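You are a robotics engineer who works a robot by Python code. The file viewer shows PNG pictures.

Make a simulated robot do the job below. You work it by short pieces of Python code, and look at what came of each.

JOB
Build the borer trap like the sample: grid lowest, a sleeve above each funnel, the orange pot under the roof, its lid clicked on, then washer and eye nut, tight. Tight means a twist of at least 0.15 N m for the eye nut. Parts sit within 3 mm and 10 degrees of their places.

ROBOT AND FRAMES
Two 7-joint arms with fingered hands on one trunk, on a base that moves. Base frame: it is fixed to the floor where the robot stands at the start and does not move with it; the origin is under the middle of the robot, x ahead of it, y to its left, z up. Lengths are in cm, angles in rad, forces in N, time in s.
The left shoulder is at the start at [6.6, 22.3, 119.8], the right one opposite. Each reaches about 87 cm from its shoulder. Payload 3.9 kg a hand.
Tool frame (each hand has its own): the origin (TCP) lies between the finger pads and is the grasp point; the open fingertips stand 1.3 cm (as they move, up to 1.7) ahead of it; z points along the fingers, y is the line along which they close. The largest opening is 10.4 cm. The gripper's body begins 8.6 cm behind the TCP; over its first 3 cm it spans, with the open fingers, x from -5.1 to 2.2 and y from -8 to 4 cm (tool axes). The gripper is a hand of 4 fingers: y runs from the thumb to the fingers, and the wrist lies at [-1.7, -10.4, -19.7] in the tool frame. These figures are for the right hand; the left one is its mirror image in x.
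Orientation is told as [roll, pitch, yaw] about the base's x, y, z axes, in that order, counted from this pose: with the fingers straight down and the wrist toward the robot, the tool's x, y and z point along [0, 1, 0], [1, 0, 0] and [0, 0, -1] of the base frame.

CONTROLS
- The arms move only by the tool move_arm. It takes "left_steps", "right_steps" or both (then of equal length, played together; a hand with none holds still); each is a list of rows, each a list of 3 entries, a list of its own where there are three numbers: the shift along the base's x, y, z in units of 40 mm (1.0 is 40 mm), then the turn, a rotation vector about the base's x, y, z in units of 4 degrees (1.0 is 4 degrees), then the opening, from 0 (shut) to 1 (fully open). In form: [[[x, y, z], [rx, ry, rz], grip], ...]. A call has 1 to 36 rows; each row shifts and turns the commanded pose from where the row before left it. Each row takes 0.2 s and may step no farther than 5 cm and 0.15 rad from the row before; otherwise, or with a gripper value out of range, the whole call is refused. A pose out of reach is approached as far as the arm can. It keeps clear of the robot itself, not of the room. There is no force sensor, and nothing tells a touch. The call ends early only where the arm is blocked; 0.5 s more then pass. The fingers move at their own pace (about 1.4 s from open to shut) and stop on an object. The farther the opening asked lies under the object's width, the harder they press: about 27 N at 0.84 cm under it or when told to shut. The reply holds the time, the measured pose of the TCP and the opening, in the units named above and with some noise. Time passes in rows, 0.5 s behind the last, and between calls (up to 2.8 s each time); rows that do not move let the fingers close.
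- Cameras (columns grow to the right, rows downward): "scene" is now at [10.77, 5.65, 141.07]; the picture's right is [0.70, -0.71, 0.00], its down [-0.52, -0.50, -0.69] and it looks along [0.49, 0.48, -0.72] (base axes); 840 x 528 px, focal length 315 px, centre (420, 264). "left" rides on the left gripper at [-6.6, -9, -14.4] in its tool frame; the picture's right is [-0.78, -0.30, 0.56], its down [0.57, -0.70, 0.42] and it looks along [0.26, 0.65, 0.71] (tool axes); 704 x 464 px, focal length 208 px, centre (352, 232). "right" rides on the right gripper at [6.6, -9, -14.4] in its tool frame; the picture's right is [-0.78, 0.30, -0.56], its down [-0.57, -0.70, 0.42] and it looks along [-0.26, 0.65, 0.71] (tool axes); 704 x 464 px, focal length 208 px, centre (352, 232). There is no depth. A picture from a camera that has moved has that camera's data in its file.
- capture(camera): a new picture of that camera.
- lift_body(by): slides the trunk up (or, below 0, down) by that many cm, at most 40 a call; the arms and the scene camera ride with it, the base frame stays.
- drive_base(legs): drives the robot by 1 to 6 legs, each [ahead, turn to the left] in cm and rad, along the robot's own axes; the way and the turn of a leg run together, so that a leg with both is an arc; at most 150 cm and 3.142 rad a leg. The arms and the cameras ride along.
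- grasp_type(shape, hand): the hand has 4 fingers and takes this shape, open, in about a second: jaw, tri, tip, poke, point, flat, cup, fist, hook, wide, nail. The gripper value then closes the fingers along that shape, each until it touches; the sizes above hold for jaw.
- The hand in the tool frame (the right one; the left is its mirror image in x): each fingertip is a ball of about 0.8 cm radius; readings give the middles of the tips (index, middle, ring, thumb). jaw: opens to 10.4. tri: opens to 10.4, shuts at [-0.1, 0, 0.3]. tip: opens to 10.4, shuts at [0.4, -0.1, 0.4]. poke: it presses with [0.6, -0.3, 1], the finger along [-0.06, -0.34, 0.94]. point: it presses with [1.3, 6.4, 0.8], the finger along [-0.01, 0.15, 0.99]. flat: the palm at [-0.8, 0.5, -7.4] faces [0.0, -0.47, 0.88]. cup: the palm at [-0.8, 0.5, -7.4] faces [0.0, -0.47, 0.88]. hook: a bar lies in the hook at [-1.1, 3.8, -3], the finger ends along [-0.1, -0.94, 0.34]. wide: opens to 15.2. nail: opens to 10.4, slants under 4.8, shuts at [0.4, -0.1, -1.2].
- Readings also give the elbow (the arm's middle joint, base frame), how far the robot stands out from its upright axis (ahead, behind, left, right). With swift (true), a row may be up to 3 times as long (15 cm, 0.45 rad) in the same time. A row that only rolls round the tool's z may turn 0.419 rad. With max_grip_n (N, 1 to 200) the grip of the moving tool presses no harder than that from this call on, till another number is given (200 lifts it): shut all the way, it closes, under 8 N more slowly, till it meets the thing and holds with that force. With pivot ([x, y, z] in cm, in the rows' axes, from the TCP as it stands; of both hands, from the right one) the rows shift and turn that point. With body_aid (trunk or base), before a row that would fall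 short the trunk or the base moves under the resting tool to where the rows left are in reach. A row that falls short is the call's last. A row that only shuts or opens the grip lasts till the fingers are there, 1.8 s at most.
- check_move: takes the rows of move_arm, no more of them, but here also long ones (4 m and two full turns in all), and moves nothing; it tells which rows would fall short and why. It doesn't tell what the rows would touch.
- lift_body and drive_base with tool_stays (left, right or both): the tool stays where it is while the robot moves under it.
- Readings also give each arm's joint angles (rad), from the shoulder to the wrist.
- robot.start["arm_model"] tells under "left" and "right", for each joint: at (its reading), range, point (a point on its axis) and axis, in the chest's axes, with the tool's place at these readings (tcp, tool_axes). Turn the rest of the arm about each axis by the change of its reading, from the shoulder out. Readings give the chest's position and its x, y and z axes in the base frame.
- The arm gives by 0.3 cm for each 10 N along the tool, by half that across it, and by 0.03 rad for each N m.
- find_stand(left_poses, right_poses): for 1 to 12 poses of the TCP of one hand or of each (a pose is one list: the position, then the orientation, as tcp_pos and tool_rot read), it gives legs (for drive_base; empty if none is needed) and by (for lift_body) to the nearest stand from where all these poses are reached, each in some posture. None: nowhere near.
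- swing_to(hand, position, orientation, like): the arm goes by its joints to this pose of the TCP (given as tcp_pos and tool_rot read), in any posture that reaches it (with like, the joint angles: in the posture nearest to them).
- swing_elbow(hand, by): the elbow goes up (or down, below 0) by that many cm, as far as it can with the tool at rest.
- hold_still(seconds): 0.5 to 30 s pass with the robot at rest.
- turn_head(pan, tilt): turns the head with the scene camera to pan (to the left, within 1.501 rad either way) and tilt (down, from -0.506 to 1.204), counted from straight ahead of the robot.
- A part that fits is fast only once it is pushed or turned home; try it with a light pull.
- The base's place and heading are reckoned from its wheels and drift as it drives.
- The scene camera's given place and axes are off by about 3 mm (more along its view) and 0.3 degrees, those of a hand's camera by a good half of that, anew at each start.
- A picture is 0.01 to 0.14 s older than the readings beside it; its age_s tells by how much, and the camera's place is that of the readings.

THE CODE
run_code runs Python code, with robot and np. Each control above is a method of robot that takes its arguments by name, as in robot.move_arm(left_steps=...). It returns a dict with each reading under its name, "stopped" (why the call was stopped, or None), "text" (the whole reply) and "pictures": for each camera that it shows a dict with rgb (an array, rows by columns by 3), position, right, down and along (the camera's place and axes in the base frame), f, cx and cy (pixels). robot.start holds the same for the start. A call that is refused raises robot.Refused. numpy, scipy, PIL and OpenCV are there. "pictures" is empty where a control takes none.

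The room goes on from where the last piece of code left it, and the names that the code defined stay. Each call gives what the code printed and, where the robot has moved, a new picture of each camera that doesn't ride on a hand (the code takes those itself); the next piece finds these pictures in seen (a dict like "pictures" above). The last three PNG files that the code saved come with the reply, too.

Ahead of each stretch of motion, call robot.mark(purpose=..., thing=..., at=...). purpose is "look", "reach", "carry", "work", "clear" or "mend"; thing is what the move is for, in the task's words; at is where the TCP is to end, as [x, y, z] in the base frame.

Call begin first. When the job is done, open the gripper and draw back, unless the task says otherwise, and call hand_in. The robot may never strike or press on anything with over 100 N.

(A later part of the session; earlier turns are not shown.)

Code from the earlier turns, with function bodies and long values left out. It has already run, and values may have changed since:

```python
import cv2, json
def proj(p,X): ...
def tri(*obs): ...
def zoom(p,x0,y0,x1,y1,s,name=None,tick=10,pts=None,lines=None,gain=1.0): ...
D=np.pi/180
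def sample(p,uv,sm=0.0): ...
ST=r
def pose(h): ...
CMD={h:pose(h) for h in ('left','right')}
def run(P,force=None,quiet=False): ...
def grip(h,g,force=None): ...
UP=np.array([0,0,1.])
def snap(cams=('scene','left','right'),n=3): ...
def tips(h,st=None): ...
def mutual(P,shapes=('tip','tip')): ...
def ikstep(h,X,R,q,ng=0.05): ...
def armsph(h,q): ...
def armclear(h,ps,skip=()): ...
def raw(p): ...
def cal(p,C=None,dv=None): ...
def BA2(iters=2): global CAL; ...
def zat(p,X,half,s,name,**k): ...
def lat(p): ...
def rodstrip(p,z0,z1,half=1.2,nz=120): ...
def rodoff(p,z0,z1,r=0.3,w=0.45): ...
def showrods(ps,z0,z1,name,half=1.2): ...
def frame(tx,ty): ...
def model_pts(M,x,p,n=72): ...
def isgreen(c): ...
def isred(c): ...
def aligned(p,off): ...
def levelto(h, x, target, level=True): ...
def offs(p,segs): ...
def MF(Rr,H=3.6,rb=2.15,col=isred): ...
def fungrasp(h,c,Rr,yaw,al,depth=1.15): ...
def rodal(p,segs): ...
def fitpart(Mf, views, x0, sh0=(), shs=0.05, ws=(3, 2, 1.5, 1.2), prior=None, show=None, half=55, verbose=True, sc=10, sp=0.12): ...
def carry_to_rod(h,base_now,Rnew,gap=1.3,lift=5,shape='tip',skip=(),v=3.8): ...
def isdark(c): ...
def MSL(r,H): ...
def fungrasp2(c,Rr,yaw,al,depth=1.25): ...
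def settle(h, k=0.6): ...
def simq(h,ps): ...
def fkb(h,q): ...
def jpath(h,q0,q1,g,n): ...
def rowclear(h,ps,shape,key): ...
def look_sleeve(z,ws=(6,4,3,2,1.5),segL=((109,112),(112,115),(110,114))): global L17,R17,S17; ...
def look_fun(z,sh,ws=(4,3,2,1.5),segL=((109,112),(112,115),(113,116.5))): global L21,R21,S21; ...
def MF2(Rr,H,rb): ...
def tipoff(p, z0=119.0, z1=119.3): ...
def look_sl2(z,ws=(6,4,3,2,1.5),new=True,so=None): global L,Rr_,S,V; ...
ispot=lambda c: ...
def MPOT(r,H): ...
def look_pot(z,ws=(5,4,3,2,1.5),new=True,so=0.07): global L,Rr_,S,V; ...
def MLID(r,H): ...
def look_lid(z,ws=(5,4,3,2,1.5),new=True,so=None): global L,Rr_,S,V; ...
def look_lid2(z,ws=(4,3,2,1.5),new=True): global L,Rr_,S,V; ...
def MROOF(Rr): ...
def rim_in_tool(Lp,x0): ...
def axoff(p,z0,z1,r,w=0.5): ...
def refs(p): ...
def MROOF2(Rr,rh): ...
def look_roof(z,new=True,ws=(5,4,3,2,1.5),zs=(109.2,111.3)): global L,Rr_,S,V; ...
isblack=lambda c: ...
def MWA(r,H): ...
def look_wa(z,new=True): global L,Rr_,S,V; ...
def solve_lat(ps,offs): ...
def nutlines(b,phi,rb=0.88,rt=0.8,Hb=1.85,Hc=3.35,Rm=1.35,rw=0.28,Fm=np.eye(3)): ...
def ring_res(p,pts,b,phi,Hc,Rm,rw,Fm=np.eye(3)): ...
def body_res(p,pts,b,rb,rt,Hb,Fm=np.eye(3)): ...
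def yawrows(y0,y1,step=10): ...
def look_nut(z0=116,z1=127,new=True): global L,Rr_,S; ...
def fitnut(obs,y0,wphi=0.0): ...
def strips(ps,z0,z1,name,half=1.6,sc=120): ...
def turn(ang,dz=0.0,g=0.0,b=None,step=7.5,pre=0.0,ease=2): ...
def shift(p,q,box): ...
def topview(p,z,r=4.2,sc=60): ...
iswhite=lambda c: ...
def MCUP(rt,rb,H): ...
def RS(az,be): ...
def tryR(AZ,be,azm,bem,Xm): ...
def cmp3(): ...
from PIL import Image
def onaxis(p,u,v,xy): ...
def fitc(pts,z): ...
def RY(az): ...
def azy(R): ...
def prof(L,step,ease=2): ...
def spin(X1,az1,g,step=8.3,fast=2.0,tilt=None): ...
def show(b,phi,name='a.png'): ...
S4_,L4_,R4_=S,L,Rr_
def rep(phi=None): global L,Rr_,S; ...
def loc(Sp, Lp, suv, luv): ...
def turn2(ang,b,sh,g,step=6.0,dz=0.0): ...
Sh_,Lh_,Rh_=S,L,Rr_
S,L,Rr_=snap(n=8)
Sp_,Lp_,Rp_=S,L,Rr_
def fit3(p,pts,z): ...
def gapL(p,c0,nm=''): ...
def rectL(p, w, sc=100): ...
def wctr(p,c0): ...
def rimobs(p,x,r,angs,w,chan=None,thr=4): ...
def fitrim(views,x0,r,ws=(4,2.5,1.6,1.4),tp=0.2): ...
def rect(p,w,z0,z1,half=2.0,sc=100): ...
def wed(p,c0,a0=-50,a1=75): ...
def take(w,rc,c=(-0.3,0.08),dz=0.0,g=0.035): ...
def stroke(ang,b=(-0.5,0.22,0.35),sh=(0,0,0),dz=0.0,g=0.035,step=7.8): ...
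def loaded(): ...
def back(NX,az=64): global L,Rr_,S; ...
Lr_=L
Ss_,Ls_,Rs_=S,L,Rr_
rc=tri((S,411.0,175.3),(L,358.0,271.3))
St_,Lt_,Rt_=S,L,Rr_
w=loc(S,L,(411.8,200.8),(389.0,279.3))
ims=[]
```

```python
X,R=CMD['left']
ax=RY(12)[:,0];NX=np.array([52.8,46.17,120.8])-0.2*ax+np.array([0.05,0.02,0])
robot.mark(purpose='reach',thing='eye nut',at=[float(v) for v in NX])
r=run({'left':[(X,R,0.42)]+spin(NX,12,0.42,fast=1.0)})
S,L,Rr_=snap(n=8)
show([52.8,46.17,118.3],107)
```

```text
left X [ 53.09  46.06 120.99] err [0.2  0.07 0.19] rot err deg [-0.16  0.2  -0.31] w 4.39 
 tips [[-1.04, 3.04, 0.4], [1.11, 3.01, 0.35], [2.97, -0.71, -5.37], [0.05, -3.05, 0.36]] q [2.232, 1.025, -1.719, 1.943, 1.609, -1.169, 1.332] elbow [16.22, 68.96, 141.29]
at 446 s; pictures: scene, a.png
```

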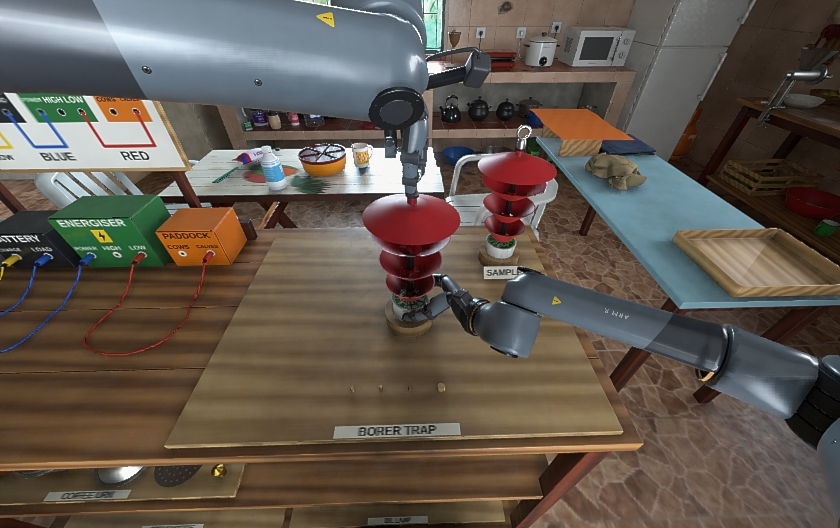

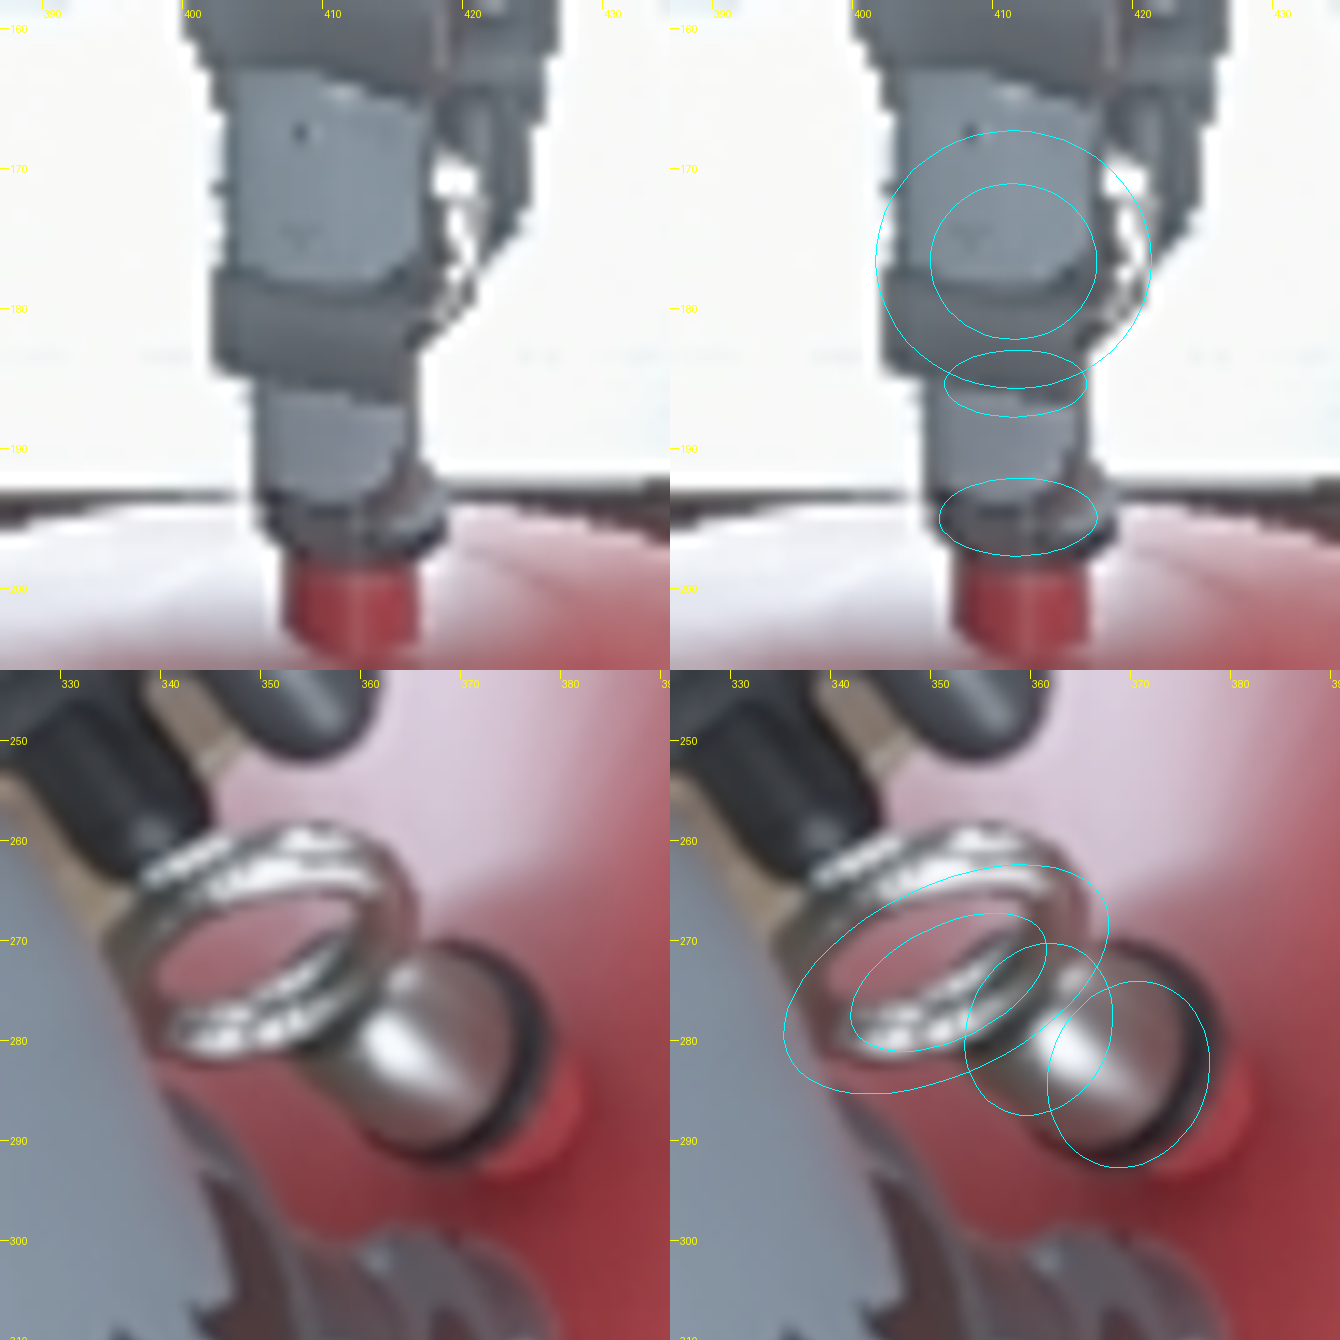

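```python
Su_,Lu_,Ru_=S,L,Rr_
gapL(L,(366.5,281),'az12 1345')
w=loc(S,L,(412.0,199.0),(377.4,285.2))
rc=tri((S,411.9,175.3),(L,349.7,270.6));print(rc)
Xa,Ra__=pose('left');print('ring in tool',Ra__.T@(rc[0]-Xa))
```

```text
az12 1345 nut base above washer outline 0.373 side 0.049 res 0.016 0.004 band 4.28
washer [ 53.24  46.37 117.98] res [-0.4 -0.2  0.3 -0.1] in tool [0.28 0.22 3.01]
(array([ 53.16,  46.25, 121.36]), [array([-0.2, -0.1]), array([ 0.4, -0.1])])
ring in tool [ 0.17  0.11 -0.37]
at 446 s; pictures: none, as the robot has not moved
```

```python
robot.mark(purpose='work',thing='eye nut',at=[float(v) for v in CMD['left'][0]])
r=grip('left',0.0,200)
rep()
```

```text
left X [ 52.84  45.98 120.96] err [-0.05 -0.01  0.16] rot err deg [-0.18  0.31 -0.37] w 0.0 
 tips [[-0.73, 0.62, 0.36], [1.09, 0.63, 0.36], [2.99, -0.76, -5.93], [0.04, -0.65, 0.14]] q [2.234, 1.026, -1.717, 1.943, 1.613, -1.171, 1.328] elbow [16.18, 68.91, 141.48]
az 11.999999999999995 right [52.5  46.41 94.06] [-0.11 -0.18 -0.33] [[1.04, 4.24, 0.43], [-1.12, 4.65, 0.46], [-3.03, -0.4, -6.44], [0.0, -3.78, 0.29]]
at 448 s; pictures: scene, a.png
```

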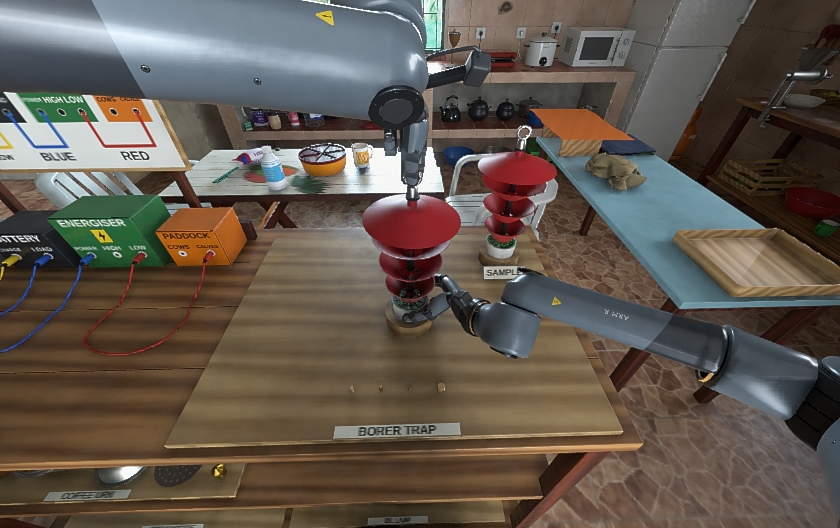

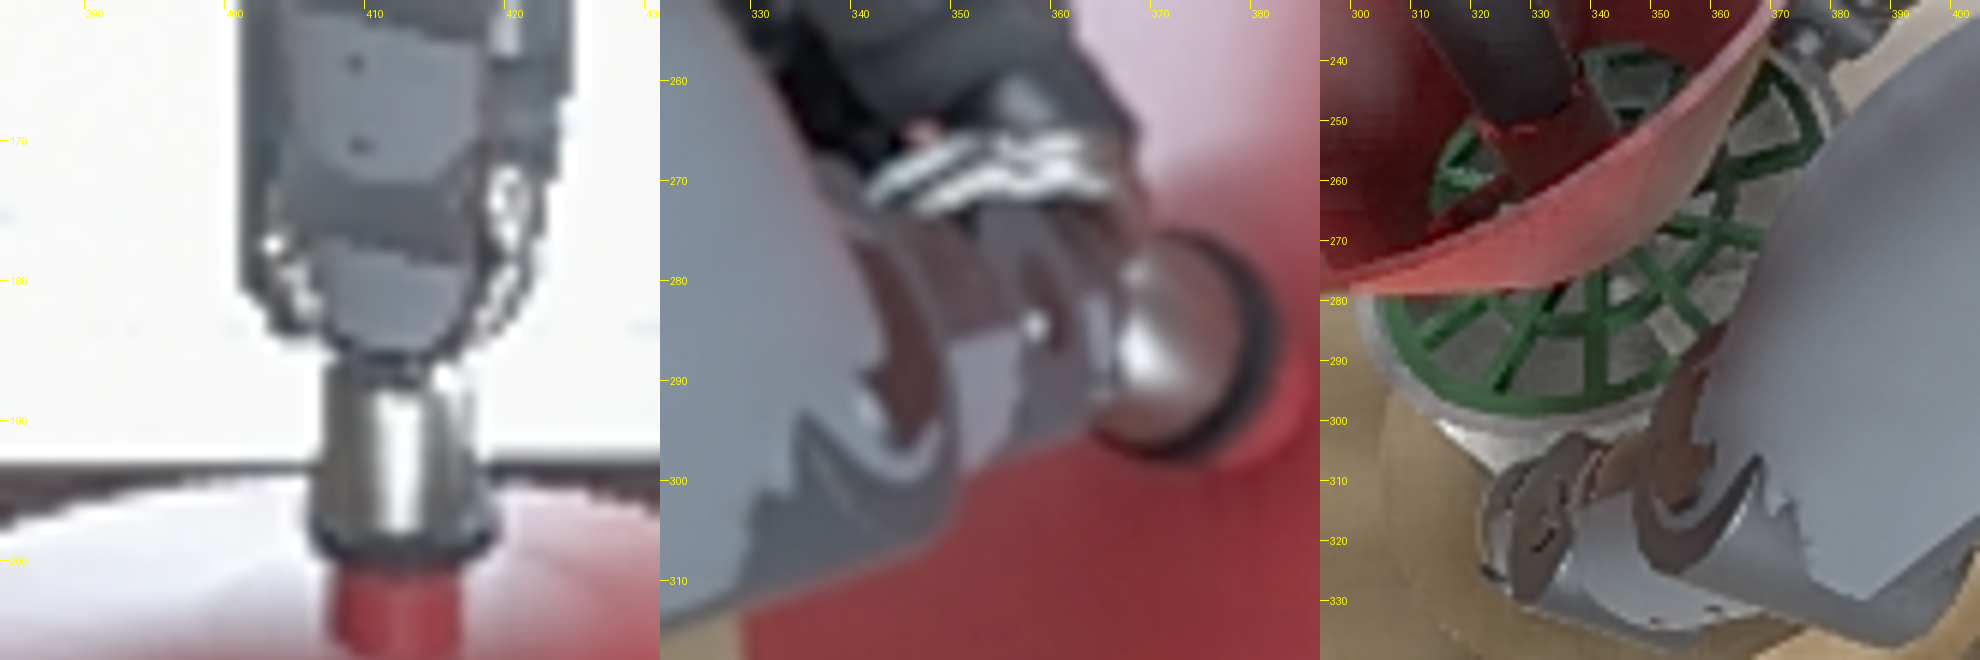

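```python
Sv_,Lv_,Rv_=S,L,Rr_
w=loc(S,L,(412.5,200.8),(381.8,291.3))
stroke(-45,b=(0.1,-0.22,0.35),sh=(-0.1,0.5,0),g=0.0,step=6.0)
rep()
```

```text
washer [ 52.68  46.09 117.99] res [-0.2 -0.1  0.1 -0. ] in tool [ 0.15 -0.12  2.97]
left X [ 52.7   46.32 121.1 ] err [ 0.01 -0.02  0.3 ] rot err deg [ 0.04  0.38 -0.12] w 0.0 
 tips [[-0.72, 0.58, 0.25], [1.14, 0.58, 0.3], [3.11, -0.46, -6.4], [0.0, -0.58, 0.11]] q [2.033, 1.134, -1.524, 1.85, 1.943, -0.969, 0.318] elbow [15.58, 72.92, 137.61]
az -33.0 right [52.5  46.41 94.05] [-0.07 -0.53 -0.27] [[1.04, 4.24, 0.43], [-1.12, 4.65, 0.46], [-3.03, -0.4, -6.44], [0.0, -3.78, 0.29]]
at 451 s; pictures: scene, a.png
```

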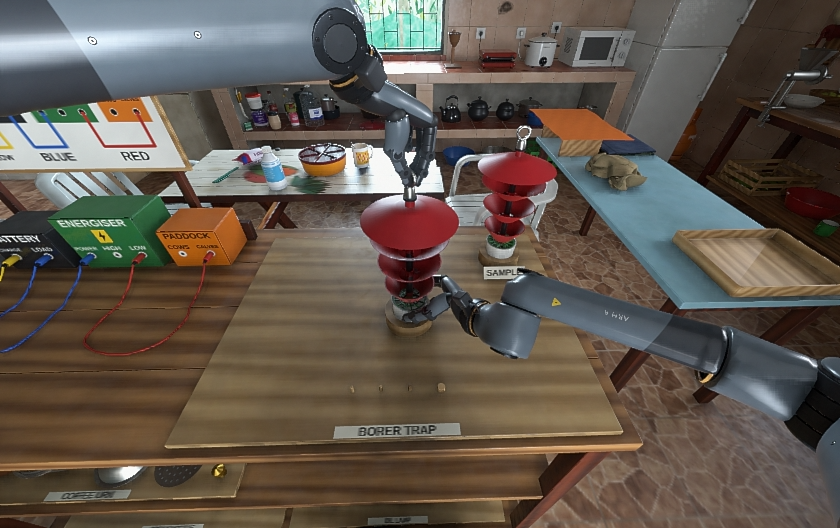

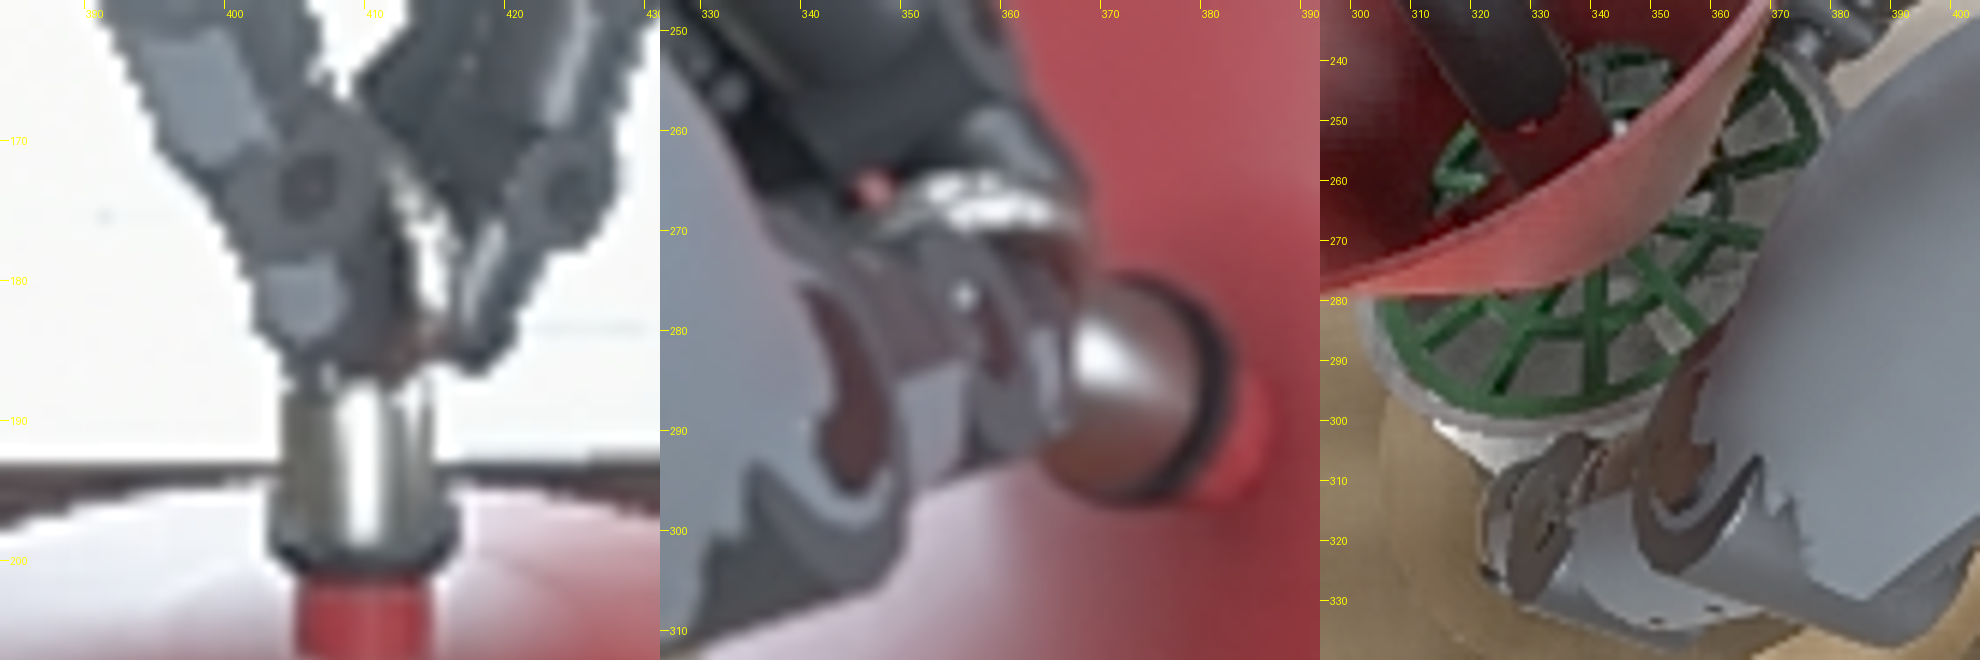

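```python
Sw_,Lw_,Rw_=S,L,Rr_
def loaded():
    t=ST['left_fingertips'];return abs(t[0][1]-t[1][1])>0.3 or abs(t[3][0])>0.25
stroke(-45,b=(0.1,-0.15,0.35),sh=(0,0.15,0),g=0.0,step=6.5,dz=0.03)
if not loaded(): stroke(-44,b=(0.1,-0.15,0.35),g=0.0,step=6.5)
rep()
```

```text
left X [ 52.53  46.51 121.  ] err [-0.02  0.02  0.17] rot err deg [-0.32  0.11 -0.32] w 0.0 
 tips [[-0.72, 0.37, 0.31], [1.19, 0.31, 0.27], [3.11, -0.46, -6.4], [-0.07, -0.19, 0.08]] q [1.805, 0.956, -1.225, 1.454, 2.328, -1.328, -0.682] elbow [20.79, 71.46, 132.94]
left X [ 52.51  46.54 121.24] err [ 0.06 -0.04  0.41] rot err deg [-0.19  0.12  0.02] w 0.0 
 tips [[-0.72, 0.37, 0.31], [1.19, 0.31, 0.27], [3.11, -0.46, -6.4], [-0.07, -0.19, 0.08]] q [1.808, 0.607, -1.105, 0.935, 2.382, -1.904, -1.388] elbow [26.6, 63.59, 132.05]
az -122.0 right [52.5  46.41 94.05] [-0.07 -0.58 -0.27] [[1.04, 4.24, 0.43], [-1.12, 4.65, 0.46], [-3.03, -0.4, -6.44], [0.0, -3.78, 0.29]]
at 455 s; pictures: scene, a.png
```

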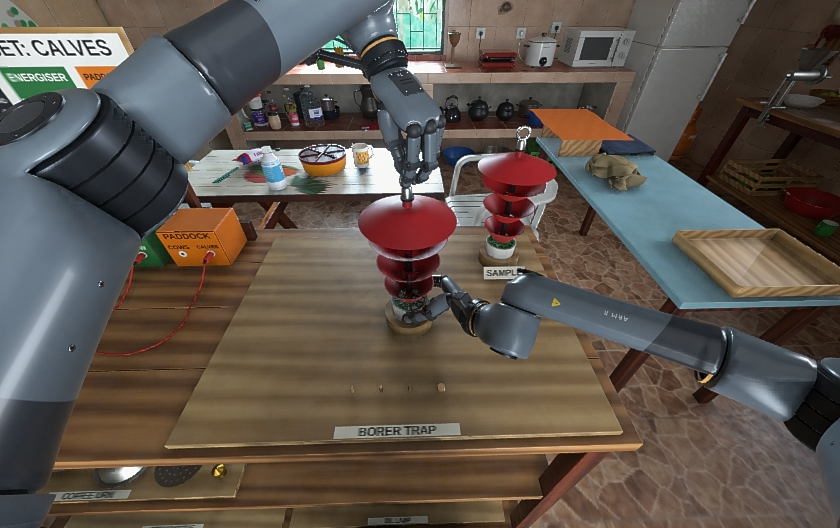

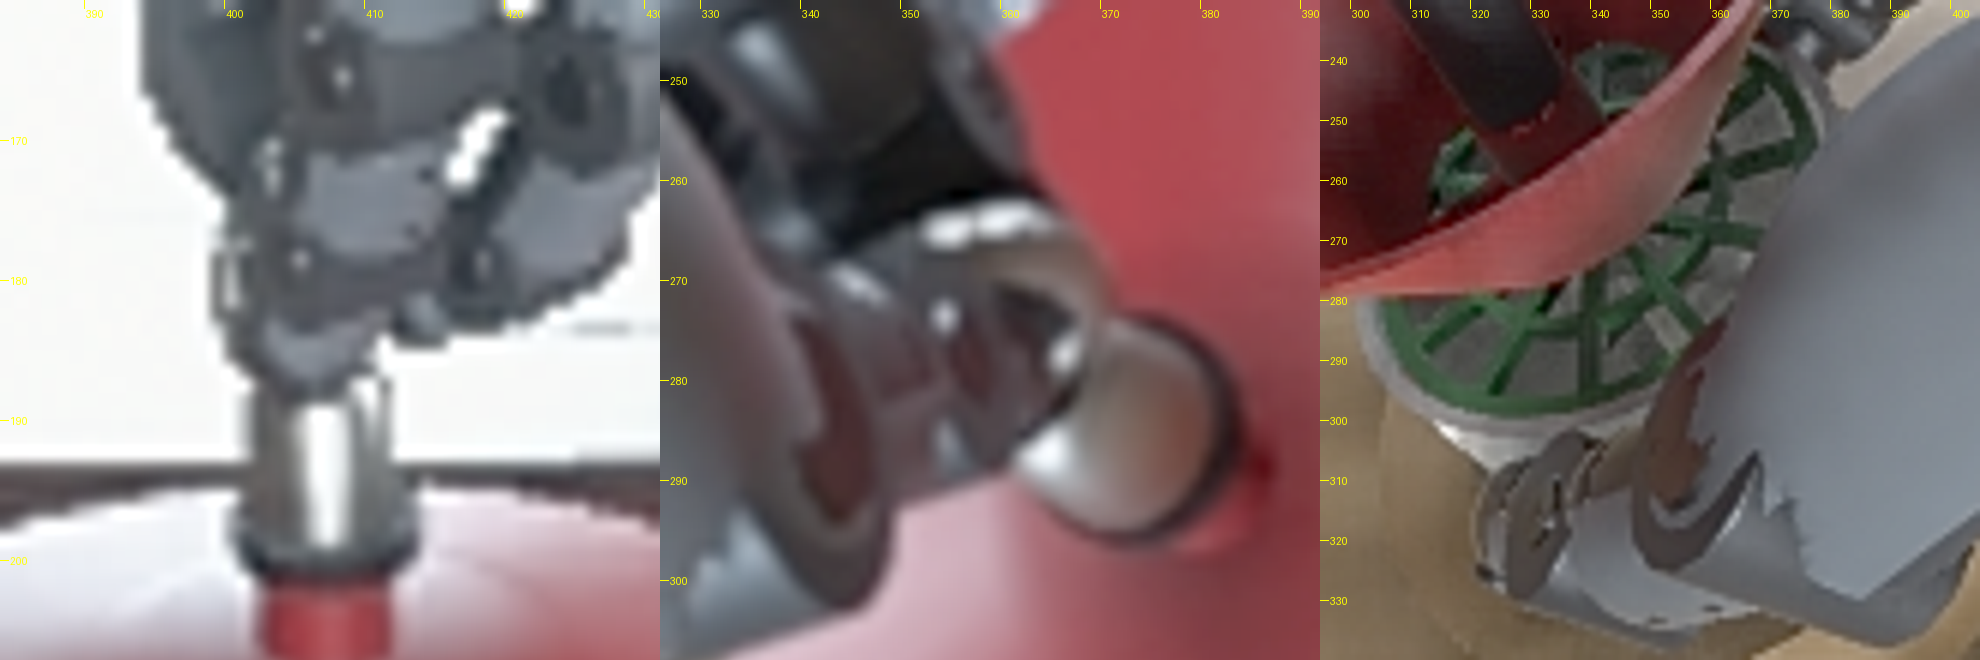

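```python
Sx_,Lx_,Rx_=S,L,Rr_
gapL(L,(372.5,285),'az-122 1470')
ax=RY(66)[:,0]
back(np.array([52.9,46.3,120.75])-0.2*ax,66)
```

```text
az-122 1470 nut base above washer outline 0.217 side 0.013 res 0.017 0.007 band 3.33
left X [ 53.04  46.13 121.02] err [-0.04 -0.09  0.27] rot err deg [ 0.13 -0.12 -0.17] w 4.7 
 tips [[-0.99, 3.24, 0.35], [1.07, 3.11, 0.4], [2.97, -0.64, -5.42], [0.07, -3.32, 0.28]] q [2.358, 0.674, -1.834, 1.635, 1.843, -1.634, 2.094] elbow [20.19, 59.82, 143.98]
at 462 s; pictures: scene, b.png
```

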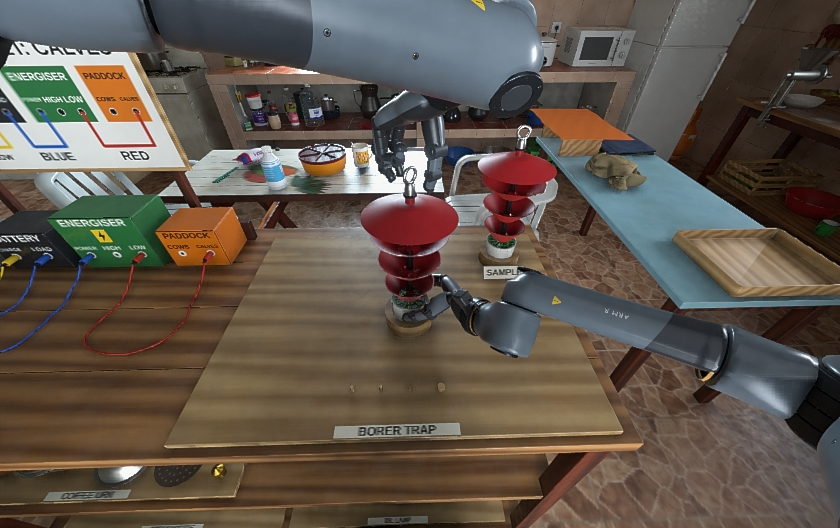

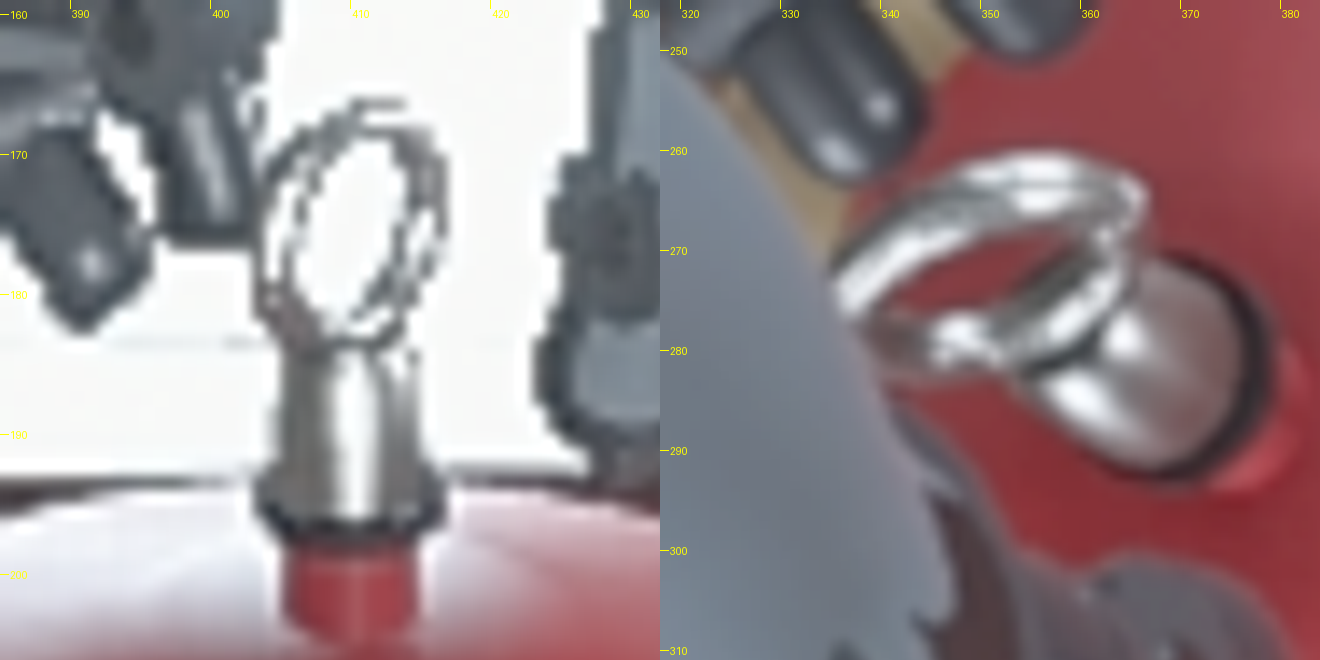

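```python
Sy_,Ly_,Ry_=S,L,Rr_
gapL(L,(367,281.3),'az66 1470')
w=loc(S,L,(410.1,198.6),(377.8,286.3))
X,R=CMD['left']
robot.mark(purpose='work',thing='eye nut',at=[float(v) for v in X-UP*0.1])
r=run({'left':[(X-UP*0.1,R,0.46),(X-UP*0.1,R,0.0)]},200)
Rv2=snap(('right',),n=6)[0]
for k,sh in enumerate(((-0.3,0.2,0),(-0.1,0.1,0),(0,0,0),(0,0,0))):
    stroke(-47,b=(0.12,-0.15,0.35),sh=sh,g=0.0,step=6.5)
    if loaded(): break
print('chunks',k+1)
rep()
```

```text
az66 1470 nut base above washer outline 0.307 side -0.011 res 0.025 0.006 band 3.81
washer [ 52.91  46.43 118.09] res [ 0.4  0.3 -0.2 -0.2] in tool [0.24 0.21 2.93]
left X [ 53.07  46.15 121.04] err [-0.01 -0.07  0.39] rot err deg [ 0.14 -0.25 -0.45] w 0.0 
 tips [[-0.63, 0.36, 0.37], [1.17, 0.53, 0.37], [2.95, -0.7, -5.5], [0.08, -0.84, 0.23]] q [2.356, 0.675, -1.834, 1.637, 1.84, -1.632, 2.094] elbow [19.9, 59.53, 143.92]
left X [ 52.93  46.29 120.9 ] err [0.14 0.02 0.25] rot err deg [ 0.09 -0.27 -0.26] w 0.0 
 tips [[-0.64, -0.17, 0.29], [1.06, 0.07, 0.23], [2.98, -0.62, -5.97], [-0.12, -0.3, 0.09]] q [2.29, 0.993, -1.775, 1.939, 1.616, -1.206, 1.457] elbow [16.22, 67.9, 142.41]
left X [ 52.52  46.32 120.98] err [-0.07  0.07  0.33] rot err deg [-0.51 -0.83 -0.53] w 0.0 
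 tips [[-0.76, 0.32, 0.42], [1.14, -0.92, -0.25], [2.98, -0.48, -6.4], [-0.3, 0.15, -0.12]] q [2.061, 1.152, -1.564, 1.902, 1.869, -0.929, 0.45] elbow [15.37, 72.96, 138.0]
chunks 2
az -27.999999999999996 right [52.5  46.39 94.05] [-0.08 -0.41 -0.1 ] [[1.09, 4.08, 0.42], [-1.12, 4.65, 0.46], [-3.03, -0.4, -6.44], [0.0, -3.79, 0.32]]
at 469 s; pictures: scene, a.png
```

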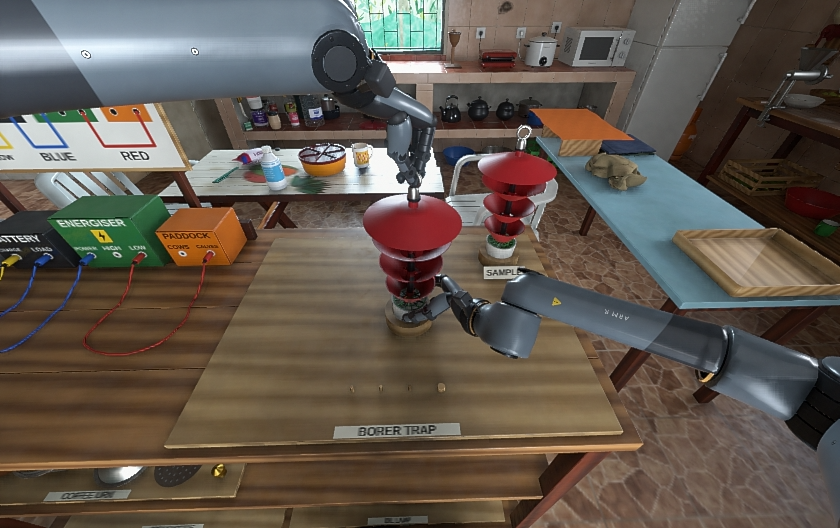

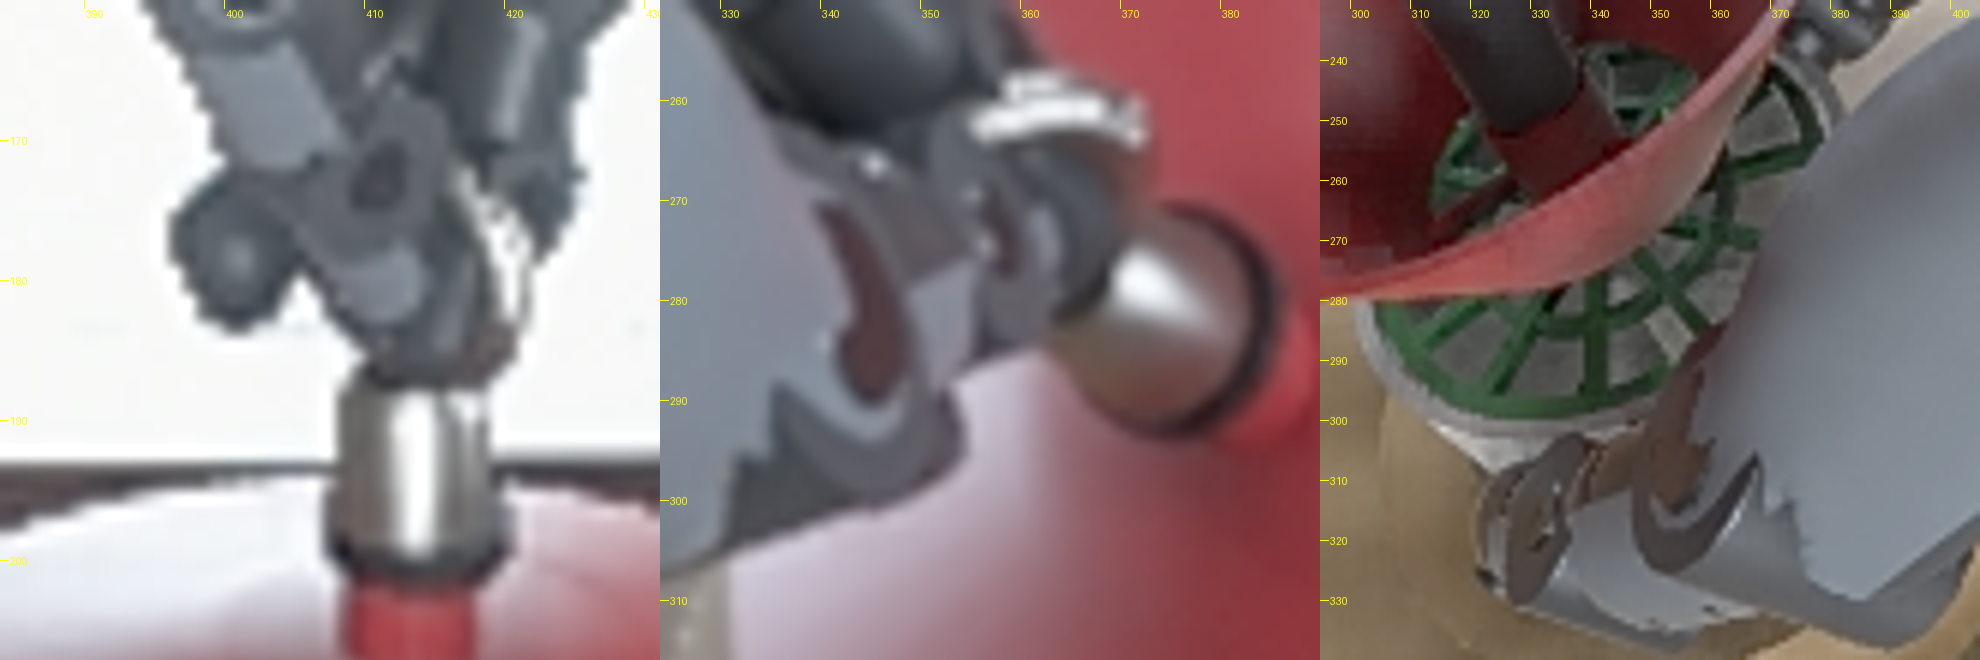

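```python
Sz_,Lz_,Rz_=S,L,Rr_
gapL(L,(374.7,282),'az-28 1550')
w=loc(S,L,(413.7,201.9),(385.0,287.2))
def gridang(p):
    # phase of the 12 spokes, from a ring on the grid's plane
    best=None
    x,e,ob=fitrim([(p,np.arange(150,260,2.))],[52.36,46.8,95.3,0,0],3.45,ws=(2,1.5),tp=0.003)
    out=[]
    for r in (2.3,2.5,2.7,2.9):
        t=np.radians(np.arange(165,285,0.5));P=np.array([52.36,46.8,95.25])+r*np.c_[np.cos(t),np.sin(t),0*t]
        c=sample(p,proj(p,P)).astype(float);g=np.maximum(0,c[:,1]-(c[:,0]+c[:,2])/2)
        out.append(np.sum(g*np.exp(12j*t)))
    return np.degrees(np.angle(np.sum(out)))/12
def spokes(p,q,box=(305,268,350,300)):
    x0,y0,x1,y1=box;f=lambda p:(p['rgbf'][...,1]-(p['rgbf'][...,0]+p['rgbf'][...,2])/2).astype(np.float32)
    a=f(p)[y0:y1,x0:x1];b=f(q)[y0:y1,x0:x1];a=np.maximum(a,-3);b=np.maximum(b,-3)
    W=np.eye(2,3,dtype=np.float32);cc,W=cv2.findTransformECC(a,b,W,cv2.MOTION_TRANSLATION,(3,100,1e-5),None,3);return W[:,2].round(2)
for nm,p in (('R4',R4_),('Rh',Rh_),('Rp',Rp_),('Rs',Rs_),('Rt',Rt_),('Rw',Rw_),('Rx',Rx_),('Ry',Ry_),('now',Rr_)):
    print(nm,spokes(Ry_,p,(312,280,348,298)),spokes(Ry_,p,(352,250,374,275)))
```

```text
az-28 1550 nut base above washer outline 0.274 side 0.013 res 0.019 0.005 band 3.75
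washer [ 52.37  45.7  118.05] res [ 0.4 -0.1 -0.1  0.2] in tool [-0.62  0.11  2.93]
R4 [-0.22  1.83] [-0.57  1.34]
Rh [-0.26  0.8 ] [0.42 0.6 ]
Rp [-0.4   0.76] [0.24 0.59]
Rs [-0.03  0.4 ] [0.6  0.38]
Rt [0.41 0.79] [1.2  0.61]
Rw [0.39 1.26] [0.74 0.84]
Rx [0.09 1.25] [-0.02  0.52]
Ry [0. 0.] [-0.  0.]
now [0.6  1.01] [1.68 1.05]
at 469 s; pictures: none, as the robot has not moved
```

```python
stroke(-47,b=(-0.52,0.15,0.35),sh=(0.0,0.75,0.1),g=0.0,step=6.0)
rep()
print(spokes(Rx_,Rr_,(312,280,348,298)),spokes(Rx_,Rr_,(352,250,374,275)))
```

```text
left X [ 52.98  46.6  121.03] err [ 0.04 -0.15  0.28] rot err deg [-0.92  0.11 -0.46] w 0.0 
 tips [[-0.76, 0.32, 0.42], [1.14, -0.92, -0.25], [3.06, -0.38, -6.41], [-0.31, 0.3, -0.1]] q [1.815, 0.972, -1.251, 1.468, 2.328, -1.286, -0.649] elbow [20.62, 71.72, 133.28]
az -75.0 right [52.52 46.42 94.05] [-0.14 -0.42 -0.1 ] [[1.09, 4.08, 0.42], [-1.12, 4.65, 0.46], [-3.03, -0.4, -6.44], [0.0, -3.79, 0.32]]
[-0.22 -0.57] [ 0.22 -0.21]
at 471 s; pictures: scene, a.png
```

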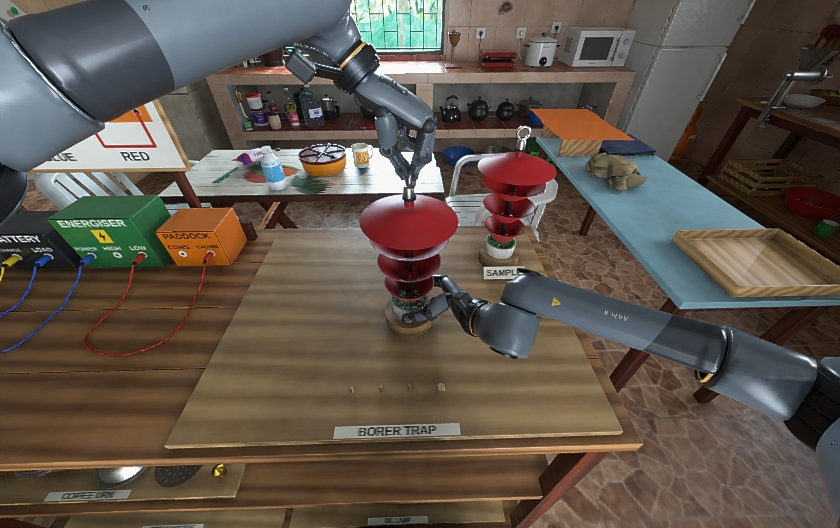

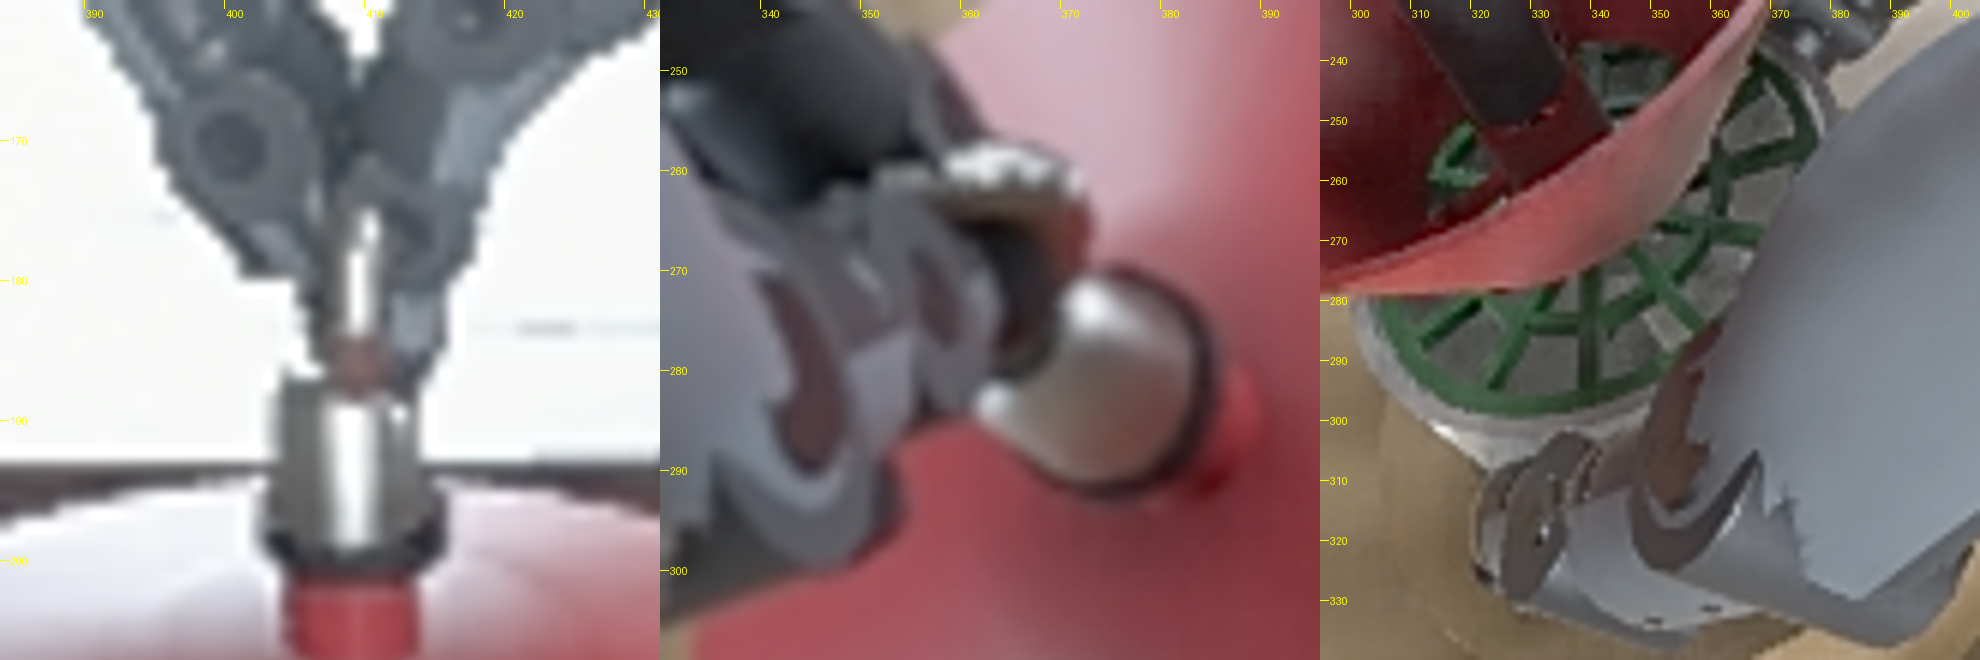

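```python
SA_,LA_,RA__=S,L,Rr_
stroke(-47,b=(-0.52,0.25,0.35),sh=(0.0,0.1,0.05),g=0.0,step=6.0)
rep()
print(spokes(Rx_,Rr_,(312,280,348,298)),spokes(Rx_,Rr_,(352,250,374,275)))
```

```text
left X [ 52.84  46.38 120.99] err [-0.24 -0.03  0.19] rot err deg [-0.25  0.9  -0.16] w 0.0 
 tips [[-0.76, 0.32, 0.42], [1.16, -0.84, -0.18], [3.06, -0.38, -6.41], [-0.31, 0.3, -0.1]] q [1.824, 0.567, -1.114, 0.866, 2.384, -1.925, -1.407] elbow [27.18, 62.44, 131.73]
az -122.0 right [52.4  46.43 94.1 ] [-0.03 -0.35 -0.21] [[1.1, 4.23, 0.35], [-1.12, 4.65, 0.46], [-3.03, -0.4, -6.44], [0.0, -3.79, 0.32]]
[-0.18 -0.97] [ 0.09 -0.52]
at 474 s; pictures: scene, a.png
```

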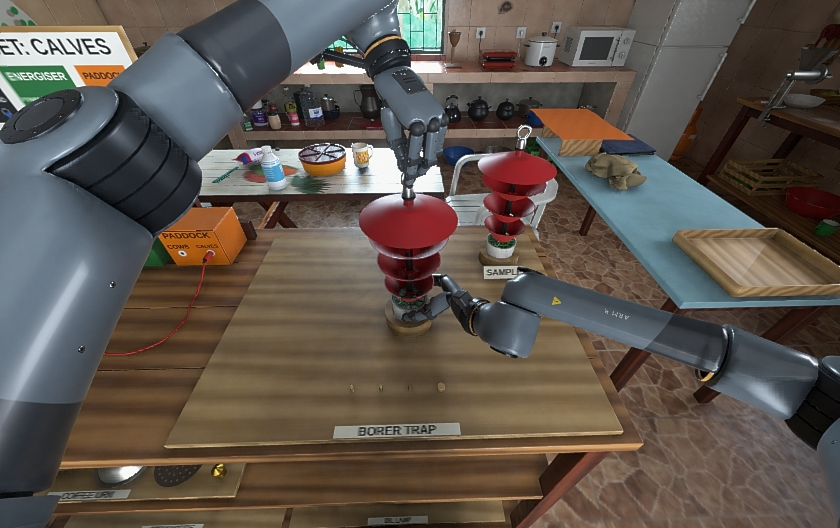

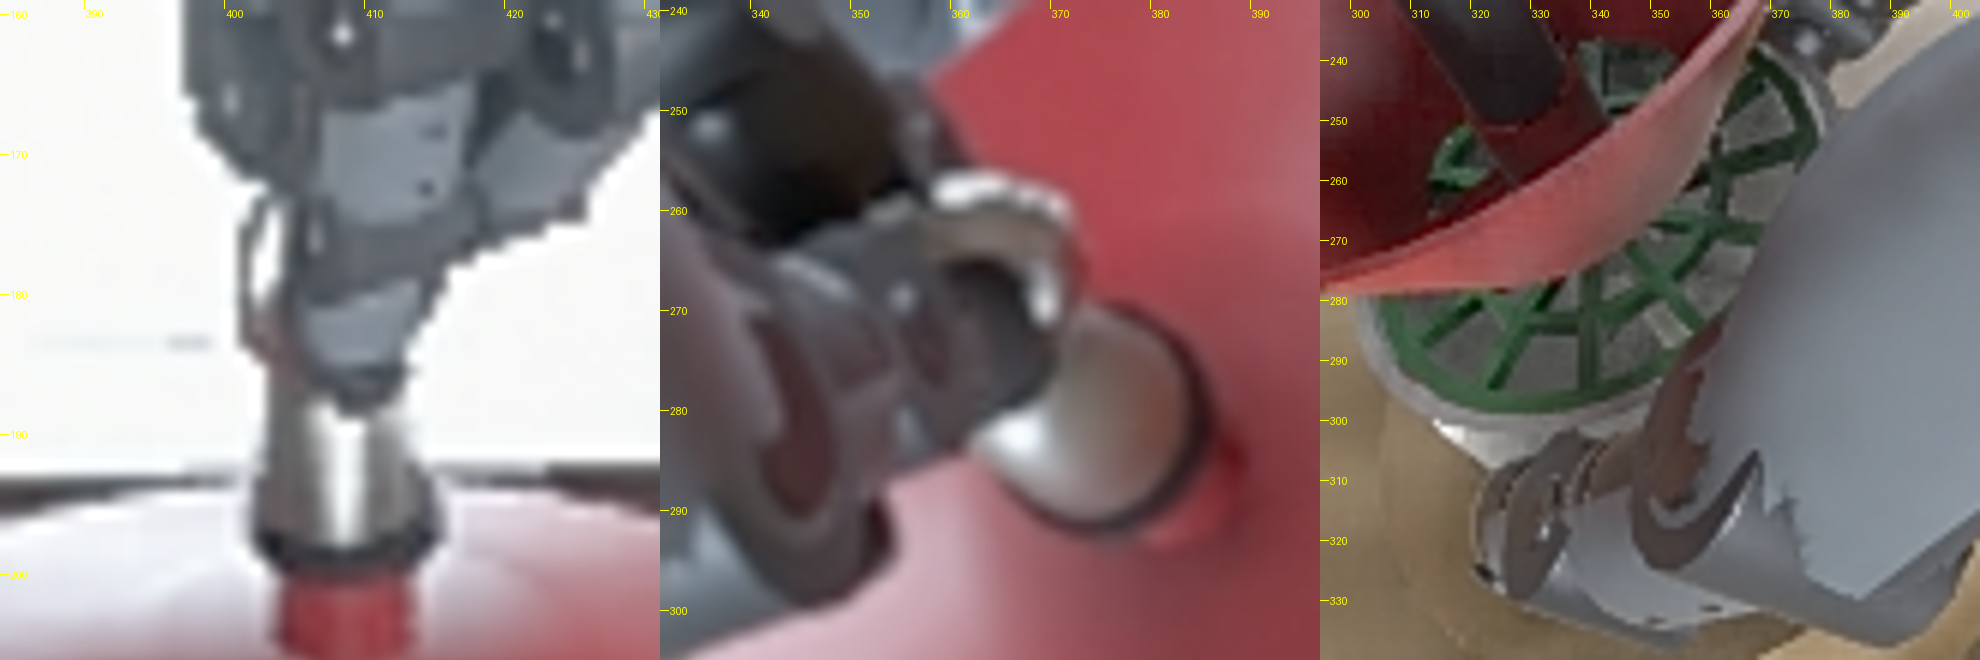

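```python
SB_,LB_,RB_=S,L,Rr_
gapL(L,(374.7,280),'az-122 1650')
robot.mark(purpose='reach',thing='eye nut',at=[float(v) for v in CMD['left'][0]])
r=grip('left',0.46)
rep()
```

```text
az-122 1650 nut base above washer outline 0.169 side -0.030 res 0.013 0.006 band 2.92
left X [ 52.93  46.42 121.14] err [-0.15  0.01  0.34] rot err deg [ 0.06  0.1  -0.15] w 6.19 
 tips [[-1.03, 3.23, 0.33], [1.13, 3.14, 0.38], [3.01, -0.76, -5.4], [0.04, -5.1, 0.11]] q [1.827, 0.572, -1.117, 0.874, 2.375, -1.918, -1.408] elbow [27.08, 62.55, 131.84]
az -122.0 right [52.39 46.43 94.12] [-0.06 -0.06 -0.1 ] [[1.1, 4.23, 0.35], [-1.12, 4.65, 0.46], [-3.03, -0.4, -6.44], [-0.02, -3.67, 0.29]]
at 476 s; pictures: scene, a.png
```

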